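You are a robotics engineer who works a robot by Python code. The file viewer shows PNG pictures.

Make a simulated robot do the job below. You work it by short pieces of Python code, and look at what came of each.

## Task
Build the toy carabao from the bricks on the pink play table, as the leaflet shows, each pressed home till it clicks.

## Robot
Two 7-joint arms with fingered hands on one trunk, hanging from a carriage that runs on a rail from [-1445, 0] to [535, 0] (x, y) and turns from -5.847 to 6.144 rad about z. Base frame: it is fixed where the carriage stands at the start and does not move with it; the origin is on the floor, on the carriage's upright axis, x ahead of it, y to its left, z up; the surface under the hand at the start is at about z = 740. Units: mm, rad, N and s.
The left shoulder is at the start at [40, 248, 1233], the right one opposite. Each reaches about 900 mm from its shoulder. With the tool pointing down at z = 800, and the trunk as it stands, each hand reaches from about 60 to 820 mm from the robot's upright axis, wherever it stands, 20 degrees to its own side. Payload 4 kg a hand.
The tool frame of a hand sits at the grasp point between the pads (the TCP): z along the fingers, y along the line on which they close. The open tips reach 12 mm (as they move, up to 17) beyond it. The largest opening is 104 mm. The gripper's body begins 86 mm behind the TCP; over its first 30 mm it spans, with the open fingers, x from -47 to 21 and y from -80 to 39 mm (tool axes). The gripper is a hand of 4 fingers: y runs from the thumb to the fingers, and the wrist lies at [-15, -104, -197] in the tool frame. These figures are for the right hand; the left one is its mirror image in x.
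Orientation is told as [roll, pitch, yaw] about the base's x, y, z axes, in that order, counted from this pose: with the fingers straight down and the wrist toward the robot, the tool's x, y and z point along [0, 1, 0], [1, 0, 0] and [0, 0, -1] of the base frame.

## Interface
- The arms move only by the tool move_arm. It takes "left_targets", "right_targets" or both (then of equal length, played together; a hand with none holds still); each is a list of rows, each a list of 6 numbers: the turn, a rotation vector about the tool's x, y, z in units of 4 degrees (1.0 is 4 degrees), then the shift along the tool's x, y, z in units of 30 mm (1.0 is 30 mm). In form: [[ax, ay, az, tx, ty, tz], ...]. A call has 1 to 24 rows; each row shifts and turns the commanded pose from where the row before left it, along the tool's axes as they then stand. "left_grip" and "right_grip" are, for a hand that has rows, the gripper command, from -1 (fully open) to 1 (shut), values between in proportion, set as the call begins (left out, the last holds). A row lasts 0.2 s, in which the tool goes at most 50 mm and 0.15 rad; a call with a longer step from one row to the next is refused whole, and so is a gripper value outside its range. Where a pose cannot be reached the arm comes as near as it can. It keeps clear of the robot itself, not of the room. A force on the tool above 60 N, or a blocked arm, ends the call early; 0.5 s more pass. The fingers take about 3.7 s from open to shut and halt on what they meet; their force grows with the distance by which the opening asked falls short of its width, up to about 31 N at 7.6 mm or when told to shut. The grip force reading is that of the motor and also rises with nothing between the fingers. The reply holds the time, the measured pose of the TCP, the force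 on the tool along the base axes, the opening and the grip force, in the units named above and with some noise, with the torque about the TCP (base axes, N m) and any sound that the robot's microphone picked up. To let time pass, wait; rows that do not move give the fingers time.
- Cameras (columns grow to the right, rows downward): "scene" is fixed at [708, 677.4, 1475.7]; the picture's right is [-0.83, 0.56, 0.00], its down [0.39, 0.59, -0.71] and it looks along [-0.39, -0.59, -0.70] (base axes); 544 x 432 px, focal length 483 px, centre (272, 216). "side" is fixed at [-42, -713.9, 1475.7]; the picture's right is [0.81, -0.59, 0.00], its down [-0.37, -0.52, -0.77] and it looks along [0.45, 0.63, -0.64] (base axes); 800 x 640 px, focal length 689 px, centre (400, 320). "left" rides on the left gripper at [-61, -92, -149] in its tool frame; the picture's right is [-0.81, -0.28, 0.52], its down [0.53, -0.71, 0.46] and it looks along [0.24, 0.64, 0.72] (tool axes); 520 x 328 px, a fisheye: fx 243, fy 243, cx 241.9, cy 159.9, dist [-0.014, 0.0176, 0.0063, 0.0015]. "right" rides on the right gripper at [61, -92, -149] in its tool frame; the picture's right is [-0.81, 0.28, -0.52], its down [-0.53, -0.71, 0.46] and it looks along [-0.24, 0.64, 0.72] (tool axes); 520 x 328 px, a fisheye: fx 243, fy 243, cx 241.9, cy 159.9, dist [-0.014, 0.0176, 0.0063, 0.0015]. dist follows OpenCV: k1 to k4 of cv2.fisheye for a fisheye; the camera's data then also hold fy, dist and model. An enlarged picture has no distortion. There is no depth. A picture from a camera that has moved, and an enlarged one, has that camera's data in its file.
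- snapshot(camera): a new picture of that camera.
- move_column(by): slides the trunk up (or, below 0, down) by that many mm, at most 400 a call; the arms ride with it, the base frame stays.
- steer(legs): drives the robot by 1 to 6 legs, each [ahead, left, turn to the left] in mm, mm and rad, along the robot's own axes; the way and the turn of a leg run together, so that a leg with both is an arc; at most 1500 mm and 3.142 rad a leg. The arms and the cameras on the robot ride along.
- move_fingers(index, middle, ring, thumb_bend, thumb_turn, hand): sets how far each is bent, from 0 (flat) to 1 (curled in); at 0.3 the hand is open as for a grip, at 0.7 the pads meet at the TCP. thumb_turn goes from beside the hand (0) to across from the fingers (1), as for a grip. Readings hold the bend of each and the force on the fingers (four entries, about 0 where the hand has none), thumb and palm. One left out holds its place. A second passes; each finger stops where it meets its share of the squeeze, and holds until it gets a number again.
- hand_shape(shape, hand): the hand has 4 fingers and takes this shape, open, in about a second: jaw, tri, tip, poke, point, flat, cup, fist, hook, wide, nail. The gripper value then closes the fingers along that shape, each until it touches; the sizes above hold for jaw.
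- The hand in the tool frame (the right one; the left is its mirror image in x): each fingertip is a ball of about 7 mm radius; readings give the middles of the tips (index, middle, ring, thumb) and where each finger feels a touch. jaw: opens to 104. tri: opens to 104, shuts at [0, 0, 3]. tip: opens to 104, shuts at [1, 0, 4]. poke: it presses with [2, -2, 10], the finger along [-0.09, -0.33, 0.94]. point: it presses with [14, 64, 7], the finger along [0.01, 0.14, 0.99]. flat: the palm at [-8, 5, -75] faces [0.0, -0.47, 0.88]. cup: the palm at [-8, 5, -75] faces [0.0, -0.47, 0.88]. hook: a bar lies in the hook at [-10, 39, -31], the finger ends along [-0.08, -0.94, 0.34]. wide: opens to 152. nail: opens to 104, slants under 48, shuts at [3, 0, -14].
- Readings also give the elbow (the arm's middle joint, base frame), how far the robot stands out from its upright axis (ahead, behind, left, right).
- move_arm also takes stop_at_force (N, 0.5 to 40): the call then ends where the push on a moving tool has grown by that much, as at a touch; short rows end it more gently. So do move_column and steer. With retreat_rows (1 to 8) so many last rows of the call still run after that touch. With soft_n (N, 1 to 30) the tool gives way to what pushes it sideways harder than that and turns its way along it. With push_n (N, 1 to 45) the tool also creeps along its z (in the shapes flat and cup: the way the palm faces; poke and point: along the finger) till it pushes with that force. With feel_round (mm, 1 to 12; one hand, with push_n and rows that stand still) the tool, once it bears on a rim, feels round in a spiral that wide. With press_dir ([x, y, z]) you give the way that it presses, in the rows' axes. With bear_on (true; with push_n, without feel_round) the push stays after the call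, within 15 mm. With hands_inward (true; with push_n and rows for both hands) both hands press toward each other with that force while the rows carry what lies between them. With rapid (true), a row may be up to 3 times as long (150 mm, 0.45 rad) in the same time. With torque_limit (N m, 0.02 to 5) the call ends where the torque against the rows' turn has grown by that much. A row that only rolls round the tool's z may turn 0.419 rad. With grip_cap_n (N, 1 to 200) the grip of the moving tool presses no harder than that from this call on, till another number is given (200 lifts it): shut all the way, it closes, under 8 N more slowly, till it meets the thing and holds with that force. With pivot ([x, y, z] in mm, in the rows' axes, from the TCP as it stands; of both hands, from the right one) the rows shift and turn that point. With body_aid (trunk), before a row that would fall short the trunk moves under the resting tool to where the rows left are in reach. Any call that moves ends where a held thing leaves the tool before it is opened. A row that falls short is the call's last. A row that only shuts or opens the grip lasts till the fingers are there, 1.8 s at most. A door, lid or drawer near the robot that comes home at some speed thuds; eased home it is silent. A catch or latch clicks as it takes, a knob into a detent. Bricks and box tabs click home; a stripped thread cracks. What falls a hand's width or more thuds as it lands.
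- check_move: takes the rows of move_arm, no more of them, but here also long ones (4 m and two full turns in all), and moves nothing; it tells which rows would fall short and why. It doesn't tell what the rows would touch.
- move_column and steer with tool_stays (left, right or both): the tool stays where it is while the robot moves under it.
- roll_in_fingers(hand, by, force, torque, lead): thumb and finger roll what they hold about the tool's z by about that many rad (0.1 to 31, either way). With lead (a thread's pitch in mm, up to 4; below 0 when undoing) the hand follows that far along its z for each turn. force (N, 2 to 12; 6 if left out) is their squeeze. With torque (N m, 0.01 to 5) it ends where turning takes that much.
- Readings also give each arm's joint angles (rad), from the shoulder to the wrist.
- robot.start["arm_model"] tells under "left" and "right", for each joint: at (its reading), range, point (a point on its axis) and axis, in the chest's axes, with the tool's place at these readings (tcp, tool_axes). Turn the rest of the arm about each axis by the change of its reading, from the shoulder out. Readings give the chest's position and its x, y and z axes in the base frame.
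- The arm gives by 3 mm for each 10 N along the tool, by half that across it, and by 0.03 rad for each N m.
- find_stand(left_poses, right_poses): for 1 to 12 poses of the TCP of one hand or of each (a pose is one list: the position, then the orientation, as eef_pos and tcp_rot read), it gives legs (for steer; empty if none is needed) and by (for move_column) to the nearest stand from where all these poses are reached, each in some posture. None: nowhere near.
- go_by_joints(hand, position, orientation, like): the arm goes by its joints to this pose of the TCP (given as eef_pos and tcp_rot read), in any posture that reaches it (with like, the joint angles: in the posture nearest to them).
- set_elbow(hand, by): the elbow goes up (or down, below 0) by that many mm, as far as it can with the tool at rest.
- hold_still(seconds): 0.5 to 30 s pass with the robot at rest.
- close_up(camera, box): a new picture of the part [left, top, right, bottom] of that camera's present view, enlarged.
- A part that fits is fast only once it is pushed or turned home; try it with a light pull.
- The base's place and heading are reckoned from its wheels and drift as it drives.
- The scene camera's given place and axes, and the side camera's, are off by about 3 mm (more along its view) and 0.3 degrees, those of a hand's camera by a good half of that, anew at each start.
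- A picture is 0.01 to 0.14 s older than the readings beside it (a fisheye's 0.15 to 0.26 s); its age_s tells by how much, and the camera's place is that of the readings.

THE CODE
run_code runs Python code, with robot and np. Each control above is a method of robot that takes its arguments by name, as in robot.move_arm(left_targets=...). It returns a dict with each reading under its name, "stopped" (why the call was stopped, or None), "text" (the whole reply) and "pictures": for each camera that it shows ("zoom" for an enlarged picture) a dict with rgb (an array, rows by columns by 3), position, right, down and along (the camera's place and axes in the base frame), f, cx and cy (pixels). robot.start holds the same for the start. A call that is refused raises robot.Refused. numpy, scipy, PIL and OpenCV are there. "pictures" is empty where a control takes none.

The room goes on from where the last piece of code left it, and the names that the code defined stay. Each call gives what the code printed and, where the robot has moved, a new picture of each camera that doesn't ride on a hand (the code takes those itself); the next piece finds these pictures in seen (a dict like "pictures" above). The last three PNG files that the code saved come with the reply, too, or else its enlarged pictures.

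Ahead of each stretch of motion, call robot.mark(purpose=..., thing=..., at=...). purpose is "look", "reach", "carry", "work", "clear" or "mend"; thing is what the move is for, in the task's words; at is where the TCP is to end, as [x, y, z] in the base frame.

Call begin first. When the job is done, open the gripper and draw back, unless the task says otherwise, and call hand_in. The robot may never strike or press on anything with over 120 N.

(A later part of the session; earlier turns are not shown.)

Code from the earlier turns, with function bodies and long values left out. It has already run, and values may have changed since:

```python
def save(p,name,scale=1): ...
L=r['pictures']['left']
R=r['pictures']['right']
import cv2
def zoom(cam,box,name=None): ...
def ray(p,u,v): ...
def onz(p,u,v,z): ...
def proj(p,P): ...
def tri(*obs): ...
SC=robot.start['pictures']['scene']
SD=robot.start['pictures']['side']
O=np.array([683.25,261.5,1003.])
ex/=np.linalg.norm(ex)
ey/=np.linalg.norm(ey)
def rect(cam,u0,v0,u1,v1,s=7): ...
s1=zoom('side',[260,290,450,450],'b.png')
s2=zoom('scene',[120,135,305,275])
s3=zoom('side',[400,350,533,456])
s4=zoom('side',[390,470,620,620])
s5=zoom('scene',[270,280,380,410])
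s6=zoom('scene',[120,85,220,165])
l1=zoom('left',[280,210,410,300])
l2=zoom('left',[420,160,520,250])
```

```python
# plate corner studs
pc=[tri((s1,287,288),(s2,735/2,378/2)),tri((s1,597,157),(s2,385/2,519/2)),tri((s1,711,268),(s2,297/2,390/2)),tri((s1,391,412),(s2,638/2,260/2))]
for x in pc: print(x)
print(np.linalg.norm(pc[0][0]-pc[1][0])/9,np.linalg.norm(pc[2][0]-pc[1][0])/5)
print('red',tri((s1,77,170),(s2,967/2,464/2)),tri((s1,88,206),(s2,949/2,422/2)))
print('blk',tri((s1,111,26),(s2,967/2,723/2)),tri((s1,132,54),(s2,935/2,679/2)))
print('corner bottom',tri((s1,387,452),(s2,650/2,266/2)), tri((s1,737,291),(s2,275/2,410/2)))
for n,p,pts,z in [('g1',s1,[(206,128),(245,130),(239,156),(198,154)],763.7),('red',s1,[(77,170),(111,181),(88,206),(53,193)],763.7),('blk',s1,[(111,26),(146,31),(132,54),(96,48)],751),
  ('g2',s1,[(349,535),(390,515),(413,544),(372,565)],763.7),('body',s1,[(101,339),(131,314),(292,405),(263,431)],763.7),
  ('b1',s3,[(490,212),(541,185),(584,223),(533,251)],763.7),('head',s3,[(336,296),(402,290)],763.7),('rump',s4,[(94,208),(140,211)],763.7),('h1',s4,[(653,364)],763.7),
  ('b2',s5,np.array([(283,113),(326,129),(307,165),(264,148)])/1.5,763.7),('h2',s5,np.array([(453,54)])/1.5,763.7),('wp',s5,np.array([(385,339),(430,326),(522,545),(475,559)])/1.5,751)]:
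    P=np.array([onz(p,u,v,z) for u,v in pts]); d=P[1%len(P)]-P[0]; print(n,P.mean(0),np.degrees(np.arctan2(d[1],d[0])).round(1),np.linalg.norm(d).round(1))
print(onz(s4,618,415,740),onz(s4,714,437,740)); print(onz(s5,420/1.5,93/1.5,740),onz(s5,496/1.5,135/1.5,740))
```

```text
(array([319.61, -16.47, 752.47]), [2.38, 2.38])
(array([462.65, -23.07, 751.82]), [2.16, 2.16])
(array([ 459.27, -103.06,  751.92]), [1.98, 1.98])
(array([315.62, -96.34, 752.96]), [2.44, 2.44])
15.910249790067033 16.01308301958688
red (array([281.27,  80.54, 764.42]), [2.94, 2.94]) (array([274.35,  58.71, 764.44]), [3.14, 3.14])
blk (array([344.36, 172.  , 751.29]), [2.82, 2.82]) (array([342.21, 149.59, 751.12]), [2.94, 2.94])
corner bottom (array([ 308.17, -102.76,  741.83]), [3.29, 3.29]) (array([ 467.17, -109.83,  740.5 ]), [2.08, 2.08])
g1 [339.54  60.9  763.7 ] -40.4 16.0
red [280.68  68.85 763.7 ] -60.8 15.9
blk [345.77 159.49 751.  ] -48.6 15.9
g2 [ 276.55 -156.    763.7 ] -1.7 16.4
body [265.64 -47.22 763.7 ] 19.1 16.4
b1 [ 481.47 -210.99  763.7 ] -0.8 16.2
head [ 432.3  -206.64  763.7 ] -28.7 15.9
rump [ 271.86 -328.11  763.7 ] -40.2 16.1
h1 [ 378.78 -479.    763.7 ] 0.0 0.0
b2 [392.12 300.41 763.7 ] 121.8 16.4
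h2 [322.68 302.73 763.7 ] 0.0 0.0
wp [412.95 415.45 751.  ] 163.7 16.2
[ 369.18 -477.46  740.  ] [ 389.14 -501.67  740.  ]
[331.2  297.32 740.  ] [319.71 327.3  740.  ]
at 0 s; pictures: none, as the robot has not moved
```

```python
import time
t=time.time()
for i in range(5):
    r=robot.snapshot(camera='right'); p=r['pictures']['right']
    print(list(r.keys()) if i==0 else '',p['position'],p['along']*1000,p['right']*1000, r.get('right_eef_pos'))
print(time.time()-t)
for i in range(3):
    p=zoom('right',[200,120,280,200]); print({k:v for k,v in p.items() if k!='rgb'})
print({k:v for k,v in l1.items() if k!='rgb'});print({k:v for k,v in L.items() if k!='rgb'})
print({k:v for k,v in s1.items() if k!='rgb'});print({k:v for k,v in s2.items() if k!='rgb'})
r=robot.check_move(right_targets=[[0,0,0,0,0,0]]); print(r)
```

```text
['stopped', 'text', 'taken', 'pictures'] [ 544.2   44.3 1203.2] [ 644.3 -243.6 -724.9] [ 274.9 -810.7  516.8] None
 [ 544.2   44.3 1203.2] [ 644.3 -243.6 -724.9] [ 274.9 -810.7  516.8] None
 [ 544.2   44.3 1203.2] [ 644.3 -243.6 -724.9] [ 274.9 -810.7  516.8] None
 [ 544.2   44.3 1203.2] [ 644.3 -243.6 -724.9] [ 274.9 -810.7  516.8] None
 [ 544.2   44.3 1203.2] [ 644.3 -243.6 -724.9] [ 274.9 -810.7  516.8] None
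3.111393451690674
{'position': array([ 544.2,   44.3, 1203.2]), 'right': array([ 0.27, -0.81,  0.52]), 'down': array([-0.71, -0.53, -0.46]), 'along': array([ 0.64, -0.24, -0.72]), 'f': 1548.2, 'cx': 272.4, 'cy': 259.4, 'age_s': 0.174}
{'position': array([ 544.2,   44.3, 1203.2]), 'right': array([ 0.27, -0.81,  0.52]), 'down': array([-0.71, -0.53, -0.46]), 'along': array([ 0.64, -0.24, -0.72]), 'f': 1548.2, 'cx': 272.4, 'cy': 259.4, 'age_s': 0.174}
{'position': array([ 544.2,   44.3, 1203.2]), 'right': array([ 0.27, -0.81,  0.52]), 'down': array([-0.71, -0.53, -0.46]), 'along': array([ 0.64, -0.24, -0.72]), 'f': 1548.2, 'cx': 272.4, 'cy': 259.4, 'age_s': 0.174}
{'position': array([ 322.5,  320.5, 1205.1]), 'right': array([-0.27, -0.81, -0.52]), 'down': array([-0.71,  0.53, -0.46]), 'along': array([ 0.64,  0.24, -0.72]), 'f': 648.7, 'cx': -104.5, 'cy': -68.9, 'age_s': 0.222}
{'position': array([ 322.5,  320.5, 1205.1]), 'right': array([-0.27, -0.81, -0.52]), 'down': array([-0.71,  0.53, -0.46]), 'along': array([ 0.64,  0.24, -0.72]), 'f': 243.0, 'cx': 241.9, 'cy': 159.9, 'fy': 243.0, 'dist': array([-0.01,  0.02,  0.01,  0.  ]), 'model': 'fisheye', 'age_s': 0.222}
{'position': array([ -42. , -713.9, 1475.7]), 'right': array([ 0.81, -0.59,  0.  ]), 'down': array([-0.37, -0.52, -0.77]), 'along': array([ 0.45,  0.63, -0.64]), 'f': 2756.2, 'cx': 580.0, 'cy': 120.0, 'age_s': 0.032}
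{'position': array([ 708. ,  677.4, 1475.7]), 'right': array([-0.83,  0.56,  0.  ]), 'down': array([ 0.39,  0.59, -0.71]), 'along': array([-0.39, -0.59, -0.7 ]), 'f': 1420.0, 'cx': 447.0, 'cy': 248.3, 'age_s': 0.027}
{'stopped': None, 'text': 'every row is in reach\nright fingertips at the last pose, as now bent (base frame): [[694.0, -10.0, 1050.0], [695.0, -27.0, 1049.0], [695.0, -44.0, 1053.0], [577.0, -16.0, 1051.0]]', 'every row is in reach': '', 'right fingertips at the last pose, as now bent (base frame)': [[694.0, -10.0, 1050.0], [695.0, -27.0, 1049.0], [695.0, -44.0, 1053.0], [577.0, -16.0, 1051.0]], 'pictures': {}}
at 0 s; pictures: scene, side, 030_zoom.png, 031_zoom.png, 032_zoom.png
```

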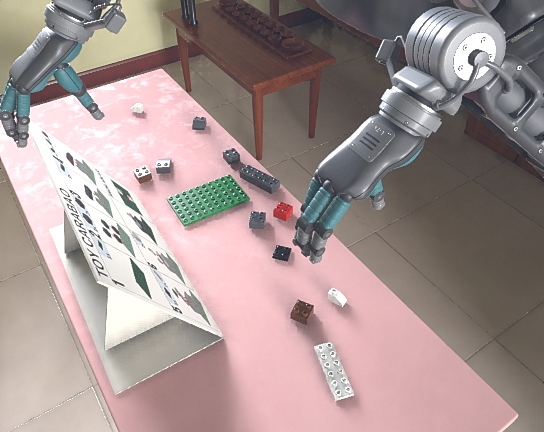

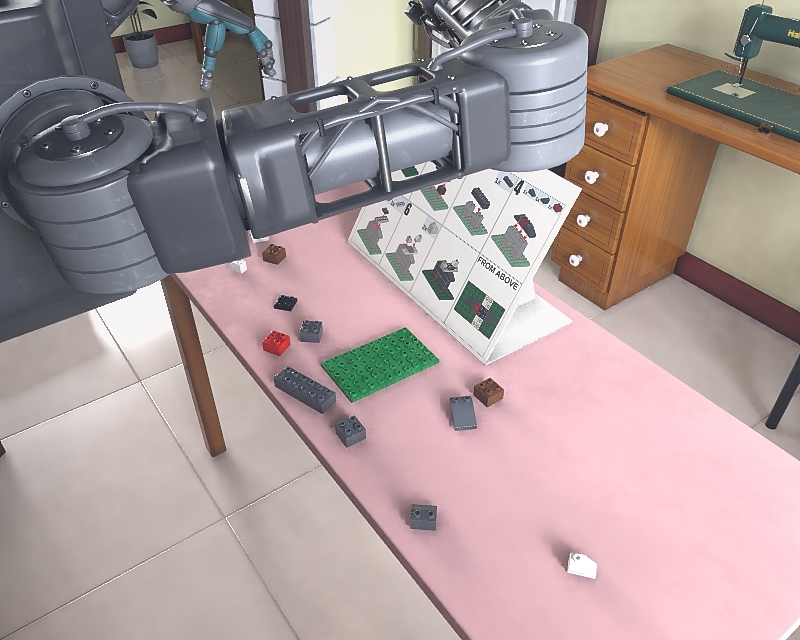

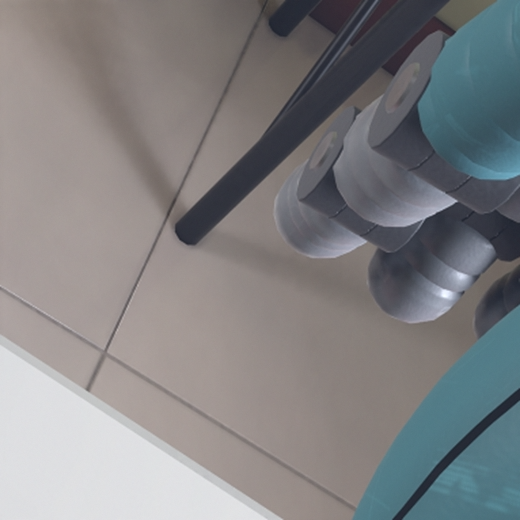

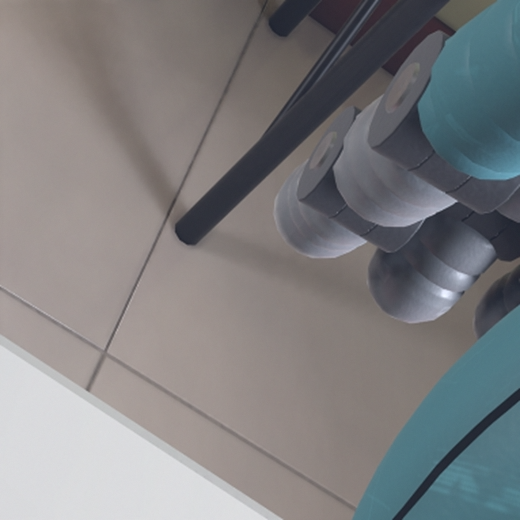

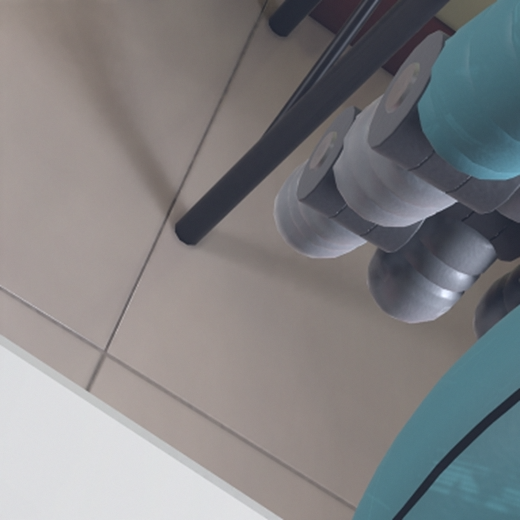

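```python
from scipy.spatial.transform import Rotation as Ro
from scipy.optimize import least_squares
from scipy.ndimage import map_coordinates, gaussian_filter
DIM=dict(ro=4.75,ri=3.0,sh=4.5,gap=0.1,lip=6.4)
class Model:
    def __init__(s,nx,ny,h,slope=False):
        s.nx,s.ny,s.h,s.slope=nx,ny,h,slope; s.build()
    def build(s):
        nx,ny,h=s.nx,s.ny,s.h; a=8*nx-DIM['gap']; b=8*ny-DIM['gap']
        prof=[(-a,0),(a,0),(a,h),(-a,h)] if not s.slope else [(-a,0),(a,0),(a,DIM['lip']),(-8*nx+16,h),(-a,h)]
        E=[];pl=[([0,1,0],b),([0,-1,0],b)]
        for i,(x,z) in enumerate(prof):
            x2,z2=prof[(i+1)%len(prof)]
            E+=[((x,-b,z),(x,b,z)),((x,-b,z),(x2,-b,z2)),((x,b,z),(x2,b,z2))]
            n=np.array([z2-z,0,-(x2-x)],float); n/=np.linalg.norm(n); pl.append((n,n@[x,0,z]))
        s.N=np.array([p[0] for p in pl],float); s.D=np.array([p[1] for p in pl])
        P=[];T=[];K=[]
        for p,q in E:
            p=np.array(p,float);q=np.array(q,float);l=np.linalg.norm(q-p);n=max(2,int(l/1.5))
            for t in np.linspace(1/l,1-1/l,n): P.append(p+t*(q-p));T.append((q-p)/l);K.append(0)
        s.studs=np.array([(16*i-8*(nx-1),16*j-8*(ny-1)) for i in range(1 if s.slope else nx) for j in range(ny)],float)
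        for c in s.studs:
            for k,r_,n in ((1,DIM['ri'],14),(2,DIM['ro'],14)):
                for t in np.arange(n)*2*np.pi/n:
                    P.append([c[0]+r_*np.cos(t),c[1]+r_*np.sin(t),h+DIM['sh']]);T.append([-np.sin(t),np.cos(t),0]);K.append(k)
        s.P=np.array(P);s.T=np.array(T);s.K=np.array(K)
    def blocks(s,X,c,eps=0.05):
        # X points, c camera, both in part frame
        d=c-X; d/=np.linalg.norm(d,axis=1)[:,None]
        num=(s.D-eps)[None]-X@s.N.T; den=d@s.N.T; den=np.where(abs(den)<1e-9,1e-9,den); t=num/den
        t0=np.where(den<0,t,0).max(1); t1=np.where(den>0,t,1e9).min(1); hit=t1>np.maximum(t0,0)
        for zz in np.linspace(s.h+0.3,s.h+DIM['sh']-0.1,4):
            tt=(zz-X[:,2])/d[:,2]; Q=X[:,:2]+tt[:,None]*d[:,:2]
            dd=np.linalg.norm(Q[:,None]-s.studs[None],axis=2).min(1); hit|=(tt>0)&(dd<DIM['ro']+0.3)
        return hit
M22=Model(2,2,19.2); MOD=dict(plate=Model(10,6,6.4),b1=M22,b2=M22,g1=M22,g2=M22,red=M22,body=Model(6,2,19.2),head=Model(3,2,19.2,True),rump=Model(2,2,19.2,True),wp=Model(6,2,6.4),blk=Model(2,2,6.4))
MOD['h1']=MOD['h2']=Model(2,1,19.2,True)
def Tm(p,Rm=None,yaw=None):
    T=np.eye(4); T[:3,3]=p
    if Rm is not None: T[:3,:3]=Rm
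    if yaw is not None: T[:3,:3]=Ro.from_euler('z',yaw,degrees=True).as_matrix()
    return T
inv=np.linalg.inv
def ap(T,P): return np.asarray(P,float)@T[:3,:3].T+T[:3,3]
def d6(v): return Tm(v[:3],Ro.from_rotvec(np.array(v[3:6])).as_matrix())
def show(T): return np.r_[T[:3,3],Ro.from_matrix(T[:3,:3]).as_euler('xyz',degrees=True)].round(2)
def camT(p):
    U,_,Vt=np.linalg.svd(np.array([p['right'],p['down'],p['along']]).T); return Tm(p['position'],U@Vt)
CORR={c:np.zeros(6) for c in ('side','scene','left','right')}
def pj(p,C,X):
    Y=(X-C[:3,3])@C[:3,:3]; return np.stack([p['cx']-.5+p['f']*Y[...,0]/Y[...,2],p['cy']-.5+p['f']*Y[...,1]/Y[...,2]],-1)
def CT(p): return camT(p)@d6(CORR[p['cam']])
def zoom_at(cam,X,rad,base=None):
    b=base or robot.snapshot(camera=cam)['pictures'][cam]; H,W=b['rgb'].shape[:2]
    X=np.array(X,float); c=proj(b,X); h=max(rad*b['f']/np.linalg.norm(X-b['position']),(H/12 if cam in('side','scene') else 20))
    w=h*(W/H if cam in('side','scene') else 1)
    if not(0<c[0]<W and 0<c[1]<H): return None
    p=zoom(cam,[max(0,c[0]-w),max(0,c[1]-h),min(W,c[0]+w),min(H,c[1]+h)]); p['cam']=cam; return p
def grads(p,sig=1.0):
    k=('g',sig)
    if k not in p:
        im=np.sqrt(p['rgb'].astype(np.float32)/255)*255
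        im=cv2.GaussianBlur(im,(0,0),sig); p[k]=(cv2.Sobel(im,cv2.CV_32F,1,0,ksize=1)/2,cv2.Sobel(im,cv2.CV_32F,0,1,ksize=1)/2)
    return p[k]
def visible(p,C,name,T,others):
    m=MOD[name]; v=~m.blocks(m.P,ap(inv(T),C[:3,3])); X=ap(T,m.P)
    for n,To in others.items():
        if n!=name and np.linalg.norm(To[:3,3]-T[:3,3])<200:
            Ti=inv(To); v&=~MOD[n].blocks(ap(Ti,X),ap(Ti,C[:3,3]),0.15)
    q=pj(p,C,X); H,W=p['rgb'].shape[:2]; v&=(q[:,0]>4)&(q[:,0]<W-5)&(q[:,1]>4)&(q[:,1]<H-5)
    if 'mask' in p:
        qi=np.clip(q.round().astype(int),0,[W-1,H-1]); v&=~p['mask'][qi[:,1],qi[:,0]]
    return np.where(v)[0]
def match(p,C,name,T,others,rng,thr=2.5):
    m=MOD[name]; idx=visible(p,C,name,T,others)
    if len(idx)==0: return dict(idx=idx,q=np.zeros((0,2)),n=np.zeros((0,2)),sc=1,name=name,p=p)
    X=ap(T,m.P[idx]); q=pj(p,C,X); t=pj(p,C,ap(T,m.P[idx]+0.1*m.T[idx]))-q; t/=np.linalg.norm(t,axis=1)[:,None]+1e-9; n=np.c_[-t[:,1],t[:,0]]
    sc=p['f']/((T[:3,3]-C[:3,3])@C[:3,2]); R_=max(rng*sc,2.0); s=np.arange(-R_,R_+.01,0.25)
    Q=(q[:,None]+s[None,:,None]*n[:,None]).astype(np.float32); gx,gy=grads(p)
    G=np.linalg.norm(cv2.remap(gx,Q[...,0],Q[...,1],cv2.INTER_CUBIC)*n[:,0,None,None]+cv2.remap(gy,Q[...,0],Q[...,1],cv2.INTER_CUBIC)*n[:,1,None,None],axis=2)
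    pk=np.zeros_like(G,bool); pk[:,1:-1]=(G[:,1:-1]>=G[:,:-2])&(G[:,1:-1]>G[:,2:])&(G[:,1:-1]>thr)
    S=np.where(pk,np.sqrt(G)*np.exp(-.5*(s/(0.7*R_))**2),0); j=S.argmax(1); ok=S.max(1)>0
    return dict(idx=idx[ok],q=(q+s[j][:,None]*n)[ok],n=n[ok],sc=sc,name=name,p=p,nvis=len(idx))
def resid(o,C,T): return ((pj(o['p'],C,ap(T,MOD[o['name']].P[o['idx']]))-o['q'])*o['n']).sum(1)/o['sc']
def rob(r,c=0.25): return np.sign(r)*np.sqrt(np.log1p((r/c)**2))
def upd(T,v): # world-axis perturbation about the part origin
    return Tm(T[:3,3]+v[:3],Ro.from_rotvec(v[3:6]).as_matrix()@T[:3,:3])
def coarse(p,C,name,T,others,R_=5,yaws=(-4,-2,0,2,4),step=0.5):
    m=MOD[name]; idx=visible(p,C,name,T,others)
    if len(idx)>500: idx=idx[::len(idx)//400]
    gx,gy=grads(p,1.5); best=(-1,T); g=np.arange(-R_,R_+.01,step); DX=np.array([(a,b,0) for a in g for b in g])
    for y in yaws:
        T2=upd(T,np.array([0,0,0,0,0,np.radians(y)])); X=ap(T2,m.P[idx]); t=pj(p,C,ap(T2,m.P[idx]+.1*m.T[idx]))-pj(p,C,X); t/=np.linalg.norm(t,axis=1)[:,None]+1e-9
        Q=pj(p,C,X[None]+DX[:,None]).astype(np.float32)
        G=np.linalg.norm(cv2.remap(gx,Q[...,0],Q[...,1],1)*(-t[:,1])[None,:,None]+cv2.remap(gy,Q[...,0],Q[...,1],1)*t[:,0][None,:,None],axis=2)
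        S=np.sqrt(np.minimum(G,15)).mean(1); j=S.argmax()
        if S[j]>best[0]: best=(S[j],upd(T2,np.r_[DX[j],0,0,0]))
    return best[1]
def fit(views,name,T,others={},sig=(5,5,1e-3,1e-5,1e-5,.2),rngs=(1.2,.8,.6,.5),T0=None):
    # views: list of (picture, camera pose)
    sig=np.array(sig); T0=T if T0 is None else T0
    v=np.r_[T[:3,3]-T0[:3,3],Ro.from_matrix(T[:3,:3]@T0[:3,:3].T).as_rotvec()]/sig
    for rg in rngs:
        ob=[(match(p,C,name,upd(T0,v*sig),others,rg),C) for p,C in views]
        f=lambda v: np.concatenate([0.5*rob(resid(o,C,upd(T0,v*sig))) for o,C in ob]+[v])
        v=least_squares(f,v,diff_step=None,method='lm').x
    T=upd(T0,v*sig)
    return T,[(o['p']['cam'],len(o['idx']),o.get('nvis',0),round(float(np.median(abs(resid(o,C,T)))),3) if len(o['idx']) else None) for o,C in ob]
def overlay(p,C,parts,names=None,scale=1.5,crop=None,size=None):
    im=p['rgb']; off=np.zeros(2)
    if crop is not None:
        c=pj(p,C,np.array(crop[0],float)); h=int(crop[1]*p['f']/((np.array(crop[0])-C[:3,3])@C[:3,2])); off=c.round()-h
        im=cv2.getRectSubPix(im,(2*h+1,2*h+1),(float(c.round()[0]),float(c.round()[1])))
    if size: scale=size/im.shape[0]
    im=cv2.resize(im,(int(round(im.shape[1]*scale)),int(round(im.shape[0]*scale))),interpolation=cv2.INTER_CUBIC)
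    for n in (parts if names is None else names):
        idx=visible(p,C,n,parts[n],parts); q=(pj(p,C,ap(parts[n],MOD[n].P[idx]))-off+.5)*scale-.5
        for u,v in q: cv2.circle(im,(int(round(u)),int(round(v))),1,(255,255,0) if n not in('wp','h1','h2') else (0,0,255),-1)
    return im
ZT=740.5
P0=dict(plate=(389.3,-59.7,-2.65),g1=(339.5,60.9,-40.4),red=(280.7,68.9,-60.8),blk=(345.8,159.5,-48.6),g2=(276.5,-156,-1.7),body=(265.6,-47.2,109.1),b1=(481.5,-211,-.8),head=(424.6,-220.7,-118.7),rump=(277,-322,49.8),h1=(383.9,-485.2,-50.5),b2=(392.1,300.4,31.8),h2=(319.8,310.2,111),wp=(413,415.5,73.7))
PART={n:Tm([x,y,ZT],yaw=a) for n,(x,y,a) in P0.items()}
PIC={};FIT={};tiles={'side':[],'scene':[],'left':[]}
t=time.time()
for cam,base,names in (('side',SD,'plate g1 red blk g2 body b1 head rump h1 b2'),('scene',SC,'plate g1 red blk g2 body b1 head rump h1 b2 h2 wp'),('left',L,'g1 red blk b2 h2 wp')):
    for n in names.split():
        rad=np.hypot(MOD[n].nx,MOD[n].ny)*8+10
        p=zoom_at(cam,PART[n][:3,3]+[0,0,10],rad*(.75 if n=='plate' else 1),base); C=CT(p)
        T=coarse(p,C,n,PART[n],PART,7); T,info=fit([(p,C)],n,T,PART); PIC[cam,n]=p; FIT[cam,n]=T
        print(n,show(T)[[0,1,5]],info)
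        tiles[cam].append(overlay(p,C,{n:T},crop=(T[:3,3]+[0,0,10],rad),size=380))
print(time.time()-t)
def grid(ts,n=4):
    ts=list(ts)
    while len(ts)%n: ts.append(np.zeros_like(ts[0]))
    return np.vstack([np.hstack(ts[i:i+n]) for i in range(0,len(ts),n)])
save(grid(tiles['side']),'a.png');save(grid(tiles['scene'],5),'b.png');save(grid(tiles['left'],3),'c.png')
```

```text
plate [392.05 -60.14  -2.62] [('side', 1947, 2144, 0.192)]
g1 [339.58  60.51 -40.27] [('side', 224, 262, 0.144)]
red [280.26  68.91 -61.67] [('side', 216, 259, 0.196)]
blk [345.47 159.45 -50.01] [('side', 224, 238, 0.211)]
g2 [ 276.53 -156.16   -3.1 ] [('side', 234, 266, 0.184)]
body [265.45 -47.99 107.63] [('side', 495, 603, 0.143)]
b1 [ 481.42 -211.33   -0.97] [('side', 185, 264, 0.095)]
head [ 425.54 -220.14 -118.56] [('side', 156, 246, 0.07)]
rump [ 277.17 -321.96   49.68] [('side', 197, 212, 0.146)]
h1 [ 384.12 -485.07  -49.16] [('side', 121, 162, 0.13)]
b2 [395.92 295.96  30.6 ] [('side', 216, 255, 0.231)]
plate [386.69 -59.27  -2.57] [('scene', 2092, 2146, 0.186)]
g1 [334.16  62.77 -40.55] [('scene', 251, 264, 0.174)]
red [274.12  70.56 -62.24] [('scene', 251, 264, 0.178)]
blk [340.13 162.33 -50.26] [('scene', 232, 242, 0.172)]
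g2 [ 269.09 -157.25   -3.3 ] [('scene', 252, 263, 0.104)]
body [258.43 -47.48 107.57] [('scene', 573, 591, 0.188)]
b1 [ 476.31 -212.24   -1.18] [('scene', 261, 262, 0.194)]
head [ 419.   -222.26 -118.66] [('scene', 231, 251, 0.199)]
rump [ 268.89 -326.43   49.93] [('scene', 202, 214, 0.113)]
h1 [ 376.84 -490.74  -51.06] [('scene', 138, 152, 0.13)]
b2 [391.81 300.39  30.5 ] [('scene', 264, 272, 0.15)]
h2 [319.56 310.16 111.75] [('scene', 129, 153, 0.081)]
wp [412.87 415.38  72.62] [('scene', 533, 600, 0.139)]
g1 [344.02  67.29 -39.92] [('left', 219, 274, 0.219)]
red [284.78  74.83 -62.07] [('left', 257, 274, 0.352)]
blk [349.39 165.43 -50.45] [('left', 216, 250, 0.164)]
b2 [400.08 302.27  30.52] [('left', 244, 274, 0.214)]
h2 [326.71 316.78 111.43] [('left', 55, 112, 0.173)]
wp [420.41 416.56  72.82] [('left', 522, 600, 0.21)]
25.21264624595642
at 0 s; pictures: a.png, b.png, c.png
```

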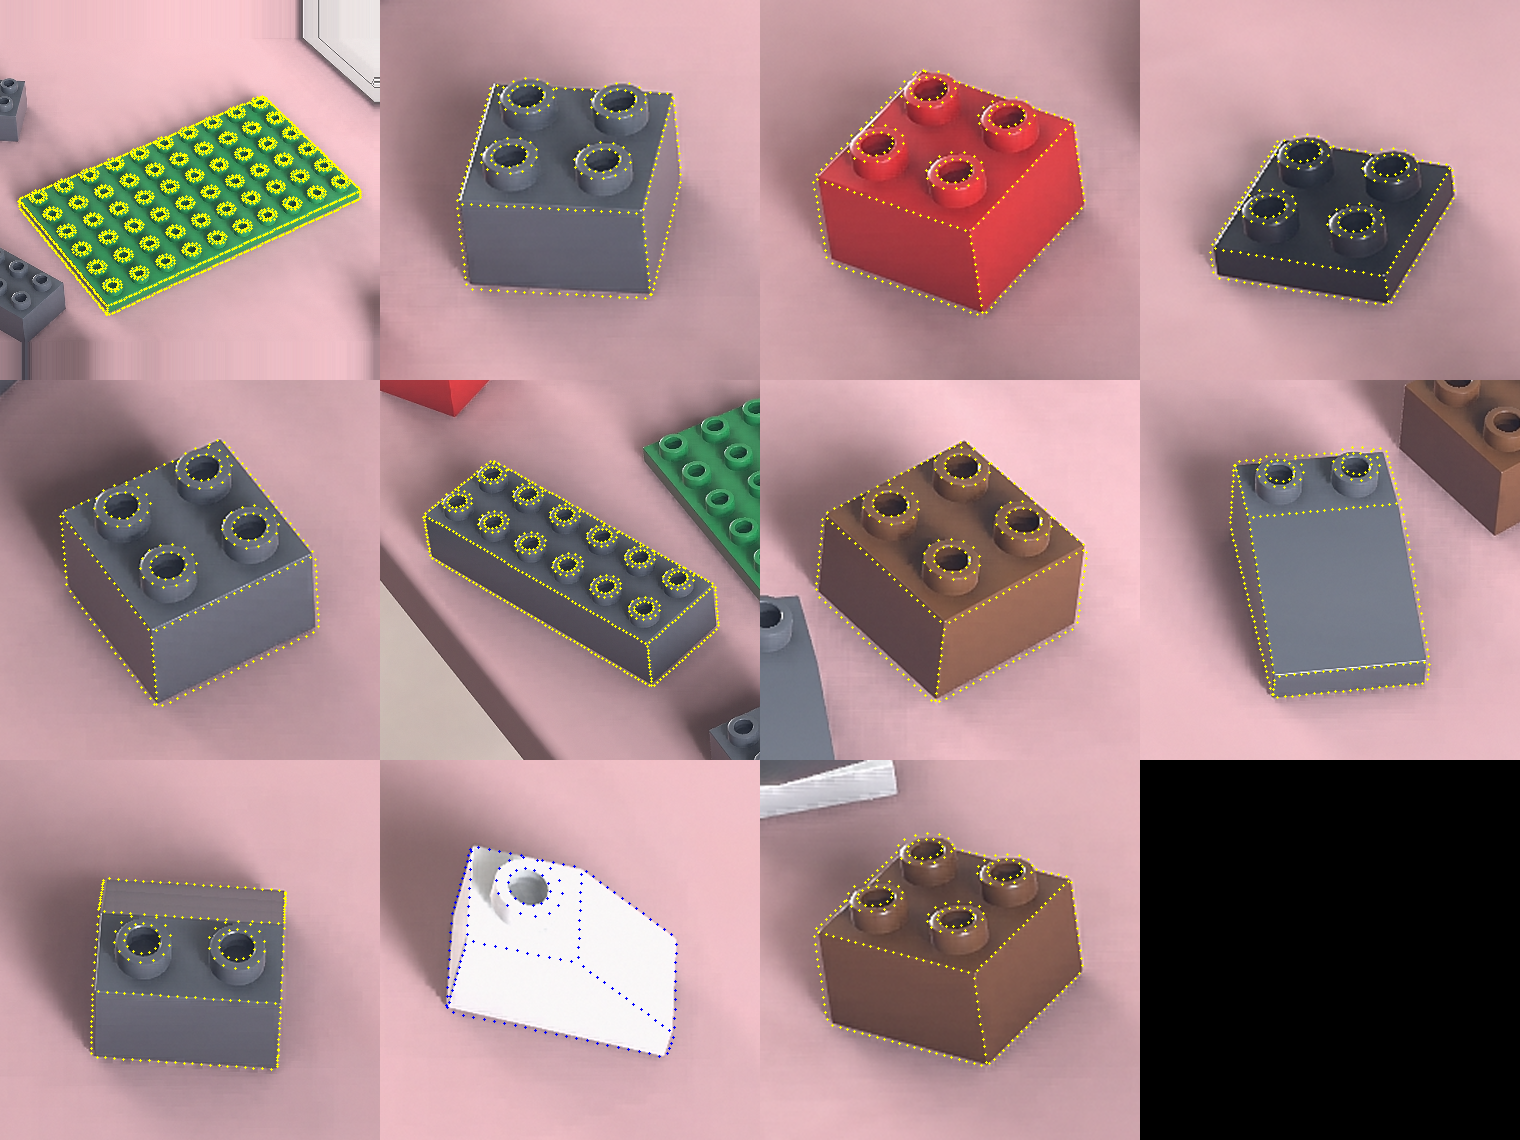

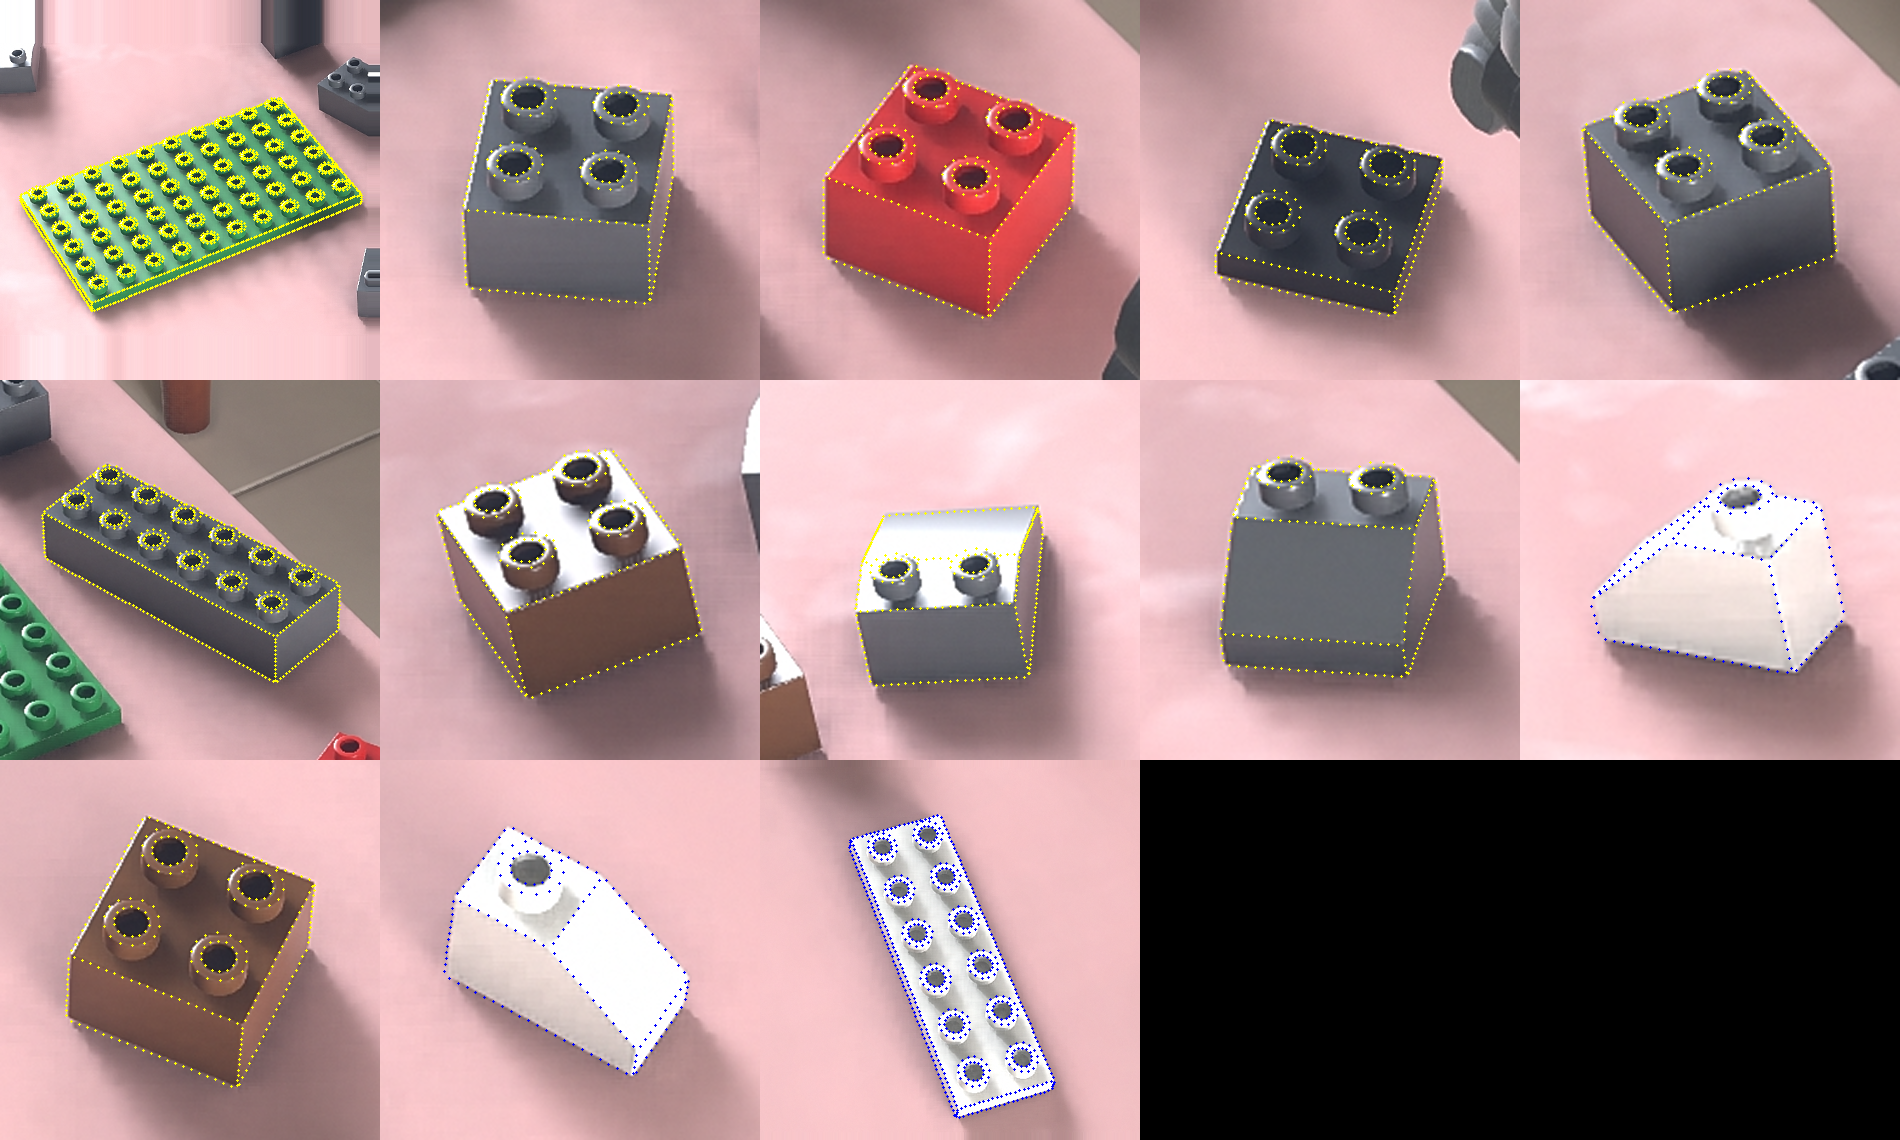

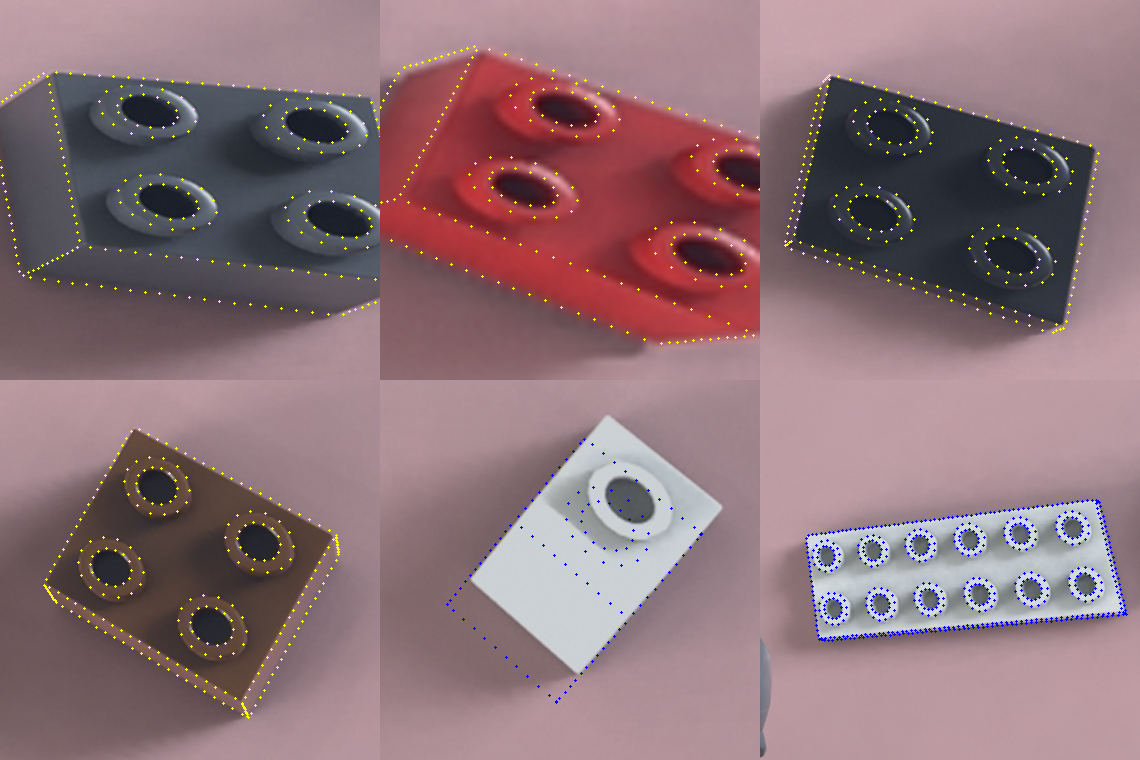

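```python
del PIC['left','h2']
def dimgrad():
    G={}
    for m in set(MOD.values()):
        m.build(); P=m.P.copy(); g=[]
        for k in DIM:
            DIM[k]+=1e-4; m.build(); g.append((m.P-P)/1e-4); DIM[k]-=1e-4
        m.build(); G[m]=np.array(g)
    return G
OBS={k:match(p,CT(p),k[1],FIT[k],{},0.6) for k,p in PIC.items()}
cams=['side','scene','left']; names=list(PART)
SIGC={'side':np.array([2,2,4,.004,.004,.004]),'scene':np.array([2,2,4,.004,.004,.004]),'left':np.array([1.2,1.2,2,.003,.003,.003]),'right':np.array([1.2,1.2,2,.003,.003,.003])}
for it in range(3):
    G=dimgrad()
    def unpack(x):
        cr={c:x[6*i:6*i+6]*SIGC[c] for i,c in enumerate(cams)}; zt=x[18]; dd=x[19:24]
        pt={n:Tm([x[24+3*i],x[25+3*i],zt],yaw=x[26+3*i]) for i,n in enumerate(names)}
        return cr,zt,dd,pt
    C0={k:camT(o['p']) for k,o in OBS.items()}
    def f(x):
        cr,zt,dd,pt=unpack(x); r=[x[:18],[(zt-740)/2]]; D={c:d6(cr[c]) for c in cams}
        for (c,n),o in OBS.items():
            m=MOD[n]; X=ap(pt[n],m.P[o['idx']]+np.tensordot(dd,G[m][:,o['idx']],1))
            e=((pj(o['p'],C0[c,n]@D[c],X)-o['q'])*o['n']).sum(1)/o['sc']
            r.append((rob(e) if it else e/.25)*min(.5,np.sqrt(150/len(e))))
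        return np.concatenate(r)
    x0=np.r_[np.concatenate([CORR[c]/SIGC[c] for c in cams]),ZT,np.zeros(5),np.concatenate([show(PART[n])[[0,1,5]] for n in names])]
    x=least_squares(f,x0,max_nfev=15).x; cr,ZT,dd,PART=unpack(x); CORR.update(cr)
    for k,d in zip(DIM,dd): DIM[k]+=d
    for m in set(MOD.values()): m.build()
    OBS={k:match(p,CT(p),k[1],PART[k[1]],PART,0.5) for k,p in PIC.items()}
    print(x[:18],ZT,DIM)
for n in names: print(n,show(PART[n]),[(c,round(float(np.median(abs(resid(OBS[c,n],CT(PIC[c,n]),PART[n])))),3)) for c in cams if (c,n) in OBS])
save(grid([overlay(PIC[k],CT(PIC[k]),PART,[k[1]],crop=(PART[k[1]][:3,3]+[0,0,10],30),size=480) for k in [('side','red'),('side','blk'),('side','h1'),('scene','red'),('scene','b2'),('left','b2')]],3),'a.png')
```

```text
[ 0.55 -0.49 -0.1   0.29 -0.12 -0.24 -1.57 -0.47 -0.07 -1.58 -0.72 -0.13 -0.19  1.25 -0.53  0.82  0.87 -0.63] 739.2525935697206 {'ro': np.float64(4.6740223471053755), 'ri': np.float64(2.881615507670908), 'sh': np.float64(4.289785599594554), 'gap': np.float64(0.2566660728438657), 'lip': np.float64(6.917747475066107)}
[ 0.71 -0.24 -0.87  0.21 -0.23  0.24 -0.95 -0.04 -0.11 -1.35 -0.87  0.31 -0.32  0.89 -0.54  0.37  1.1  -0.11] 738.9839931554617 {'ro': np.float64(4.661033180324778), 'ri': np.float64(2.8600211699980824), 'sh': np.float64(4.127432832869884), 'gap': np.float64(0.28858435762149703), 'lip': np.float64(6.893755182658191)}
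[ 0.83 -0.25 -1.02  0.16 -0.27  0.43 -0.88  0.04 -0.12 -1.31 -0.89  0.44 -0.33  0.9  -0.57  0.47  1.11 -0.02] 738.9409105243225 {'ro': np.float64(4.659154776475439), 'ri': np.float64(2.8611487142776135), 'sh': np.float64(4.107936715418805), 'gap': np.float64(0.2909518710932694), 'lip': np.float64(6.865729658680689)}
plate [394.35 -57.23 738.94   0.     0.    -2.69] [('side', 0.066), ('scene', 0.093)]
g1 [341.79  64.68 738.94   0.     0.   -40.38] [('side', 0.069), ('scene', 0.089), ('left', 0.079)]
red [282.    72.73 738.94   0.     0.   -62.38] [('side', 0.068), ('scene', 0.09), ('left', 0.23)]
blk [347.58 163.93 738.94   0.     0.   -50.38] [('side', 0.073), ('scene', 0.084), ('left', 0.065)]
g2 [ 277.74 -153.93  738.94    0.      0.     -3.03] [('side', 0.03), ('scene', 0.102)]
body [266.78 -44.78 738.94   0.     0.   107.66] [('side', 0.063), ('scene', 0.097)]
b1 [ 484.06 -209.77  738.94    0.      0.     -0.87] [('side', 0.064), ('scene', 0.098)]
head [ 426.89 -219.35  738.94    0.      0.   -118.65] [('side', 0.078), ('scene', 0.1)]
rump [ 278.1  -321.66  738.94    0.      0.     49.86] [('side', 0.082), ('scene', 0.111)]
h1 [ 385.58 -485.66  738.94    0.      0.    -50.14] [('side', 0.085), ('scene', 0.115)]
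b2 [398.64 301.49 738.94   0.     0.    30.33] [('side', 0.079), ('scene', 0.075), ('left', 0.054)]
h2 [326.83 311.36 738.94   0.     0.   111.26] [('scene', 0.077)]
wp [419.44 416.09 738.94   0.     0.    72.75] [('scene', 0.068), ('left', 0.072)]
at 0 s; pictures: a.png
```

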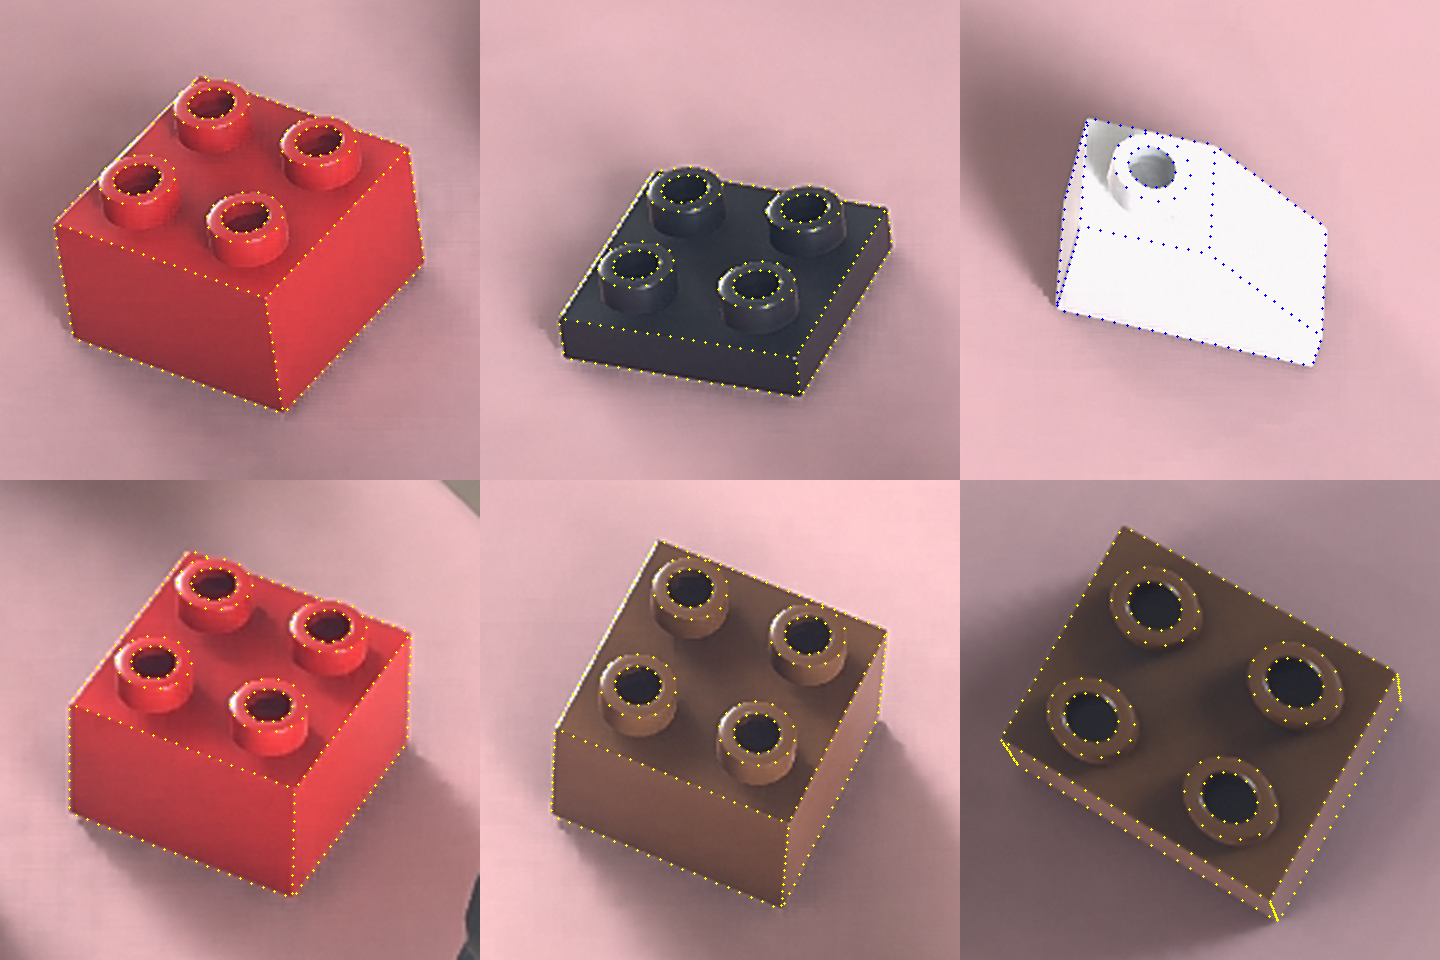

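```python
R0=np.array([[0,1,0],[1,0,0],[0,0,-1.]])
def tool(p,yaw,roll=0,pitch=0): return Tm(p,Ro.from_euler('xyz',[roll,pitch,yaw],degrees=True).as_matrix()@R0)
def tshow(T): return np.r_[T[:3,3],Ro.from_matrix(T[:3,:3]@R0.T).as_euler('xyz',degrees=True)].round(2)
def readT(r,h): return Tm(r[h+'_eef_pos'],Ro.from_euler('xyz',r[h+'_tcp_rot']).as_matrix()@R0)
CMD={'left':tool([412.3,382.6,1057.5],0),'right':tool([636.3,-16.6,1053.2],0)}
def rows_of(T,Ts):
    out=[]
    for N in Ts:
        D=inv(T)@N; out.append([float(v) for v in np.r_[np.degrees(Ro.from_matrix(D[:3,:3]).as_rotvec())/4,D[:3,3]/30]]); T=N
    return out
def chk(h,Ts):
    r=robot.check_move(**{h+'_targets':rows_of(CMD[h],Ts)}); print(r['text']); return r
AM=robot.start['arm_model']
def fk(h,q,chest=(0,0,1233.)):
    a=AM[h]; T=np.eye(4); pts=[]
    for i in range(7):
        p=np.array(a['point'][i]); ax=np.array(a['axis'][i]); ax=ax/np.linalg.norm(ax); Rm=Ro.from_rotvec(ax*(q[i]-a['at'][i])).as_matrix()
        pts.append(ap(T,p)+chest); T=T@Tm(p-Rm@p,Rm)
    return Tm(chest)@T@Tm(a['tcp'],np.array(a['tool_axes']).T),np.array(pts)
def place_pose(col,row,z,yaw=0): return PART['plate']@Tm([16*(col-4.5),16*(row-2.5),z],yaw=yaw)
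def P_(n,z): return np.r_[PART[n][:2,3],z]
A=lambda col,z,row=2.5: np.r_[place_pose(col,row,0)[:2,3],z]
print('R'); chk('right',[tool([540,-110,1030],30),tool(P_('b1',758),89),tool(A(6.5,765),87.3),tool(P_('g2',758),87),tool(A(2.5,785),87.3),tool(P_('body',758),17.7),tool(A(4.5,805),87.3),tool([330,-200,820],20),tool(P_('rump',758),-40.2),tool([330,-200,820],20),tool(A(2.5,825),87.3),tool([400,-150,820],20),tool(P_('head',758),-28.7),tool([400,-150,820],20),tool(A(7,825),87.3),tool(P_('h1',758),40),tool(A(5,850,5),-2.7)])
print('R alt'); chk('right',[tool([540,-110,1030],30),tool(P_('b1',758),89),tool(A(4.5,805),87.3),tool(P_('rump',758),139.8),tool(A(6.5,825),87.3),tool(P_('head',758),151.3),tool(A(2,825),87.3)])
print('L'); chk('left',[tool(P_('b2',758),-59.7),tool(A(2.5,765),-92.7),tool(P_('g1',758),-40.4),tool(A(6.5,785),-92.7),tool(P_('red',758),-62.4),tool(A(4.5,825),-92.7),tool(P_('wp',755),-107.3),tool(A(5.5,840),-92.7),tool(P_('blk',755),-50.4),tool(A(5.5,845),-2.7),tool(P_('h2',758),21.3),tool(A(5,850,0),-2.7)])
```

```text
R
right hand would fall short: row 2, 3, 4, 6, 7, 9, 10, 13, 14, 15, 16, 17 (row 2: joint 7 at its end (1 is at the shoulder); short by 179.0 mm and 0.646 rad; another posture of the arm reaches the last pose; with body_aid the robot looks for a place from which the rows are in reach)
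right fingertips at the last pose, as now bent (base frame): [[462.0, -14.0, 847.0], [462.0, -31.0, 846.0], [461.0, -48.0, 850.0], [345.0, -15.0, 848.0]]
R alt
right hand would fall short: row 2, 3, 4, 5, 6, 7 (row 2: joint 7 at its end (1 is at the shoulder); short by 179.0 mm and 0.646 rad; another posture of the arm reaches the last pose; with body_aid the robot looks for a place from which the rows are in reach)
right fingertips at the last pose, as now bent (base frame): [[351.0, 3.0, 822.0], [368.0, 3.0, 821.0], [385.0, 2.0, 825.0], [351.0, -114.0, 823.0]]
L
every row is in reach
left fingertips at the last pose, as now bent (base frame): [[459.0, -106.0, 847.0], [460.0, -89.0, 846.0], [462.0, -73.0, 850.0], [342.0, -95.0, 848.0]]
at 0 s; pictures: scene, side
```

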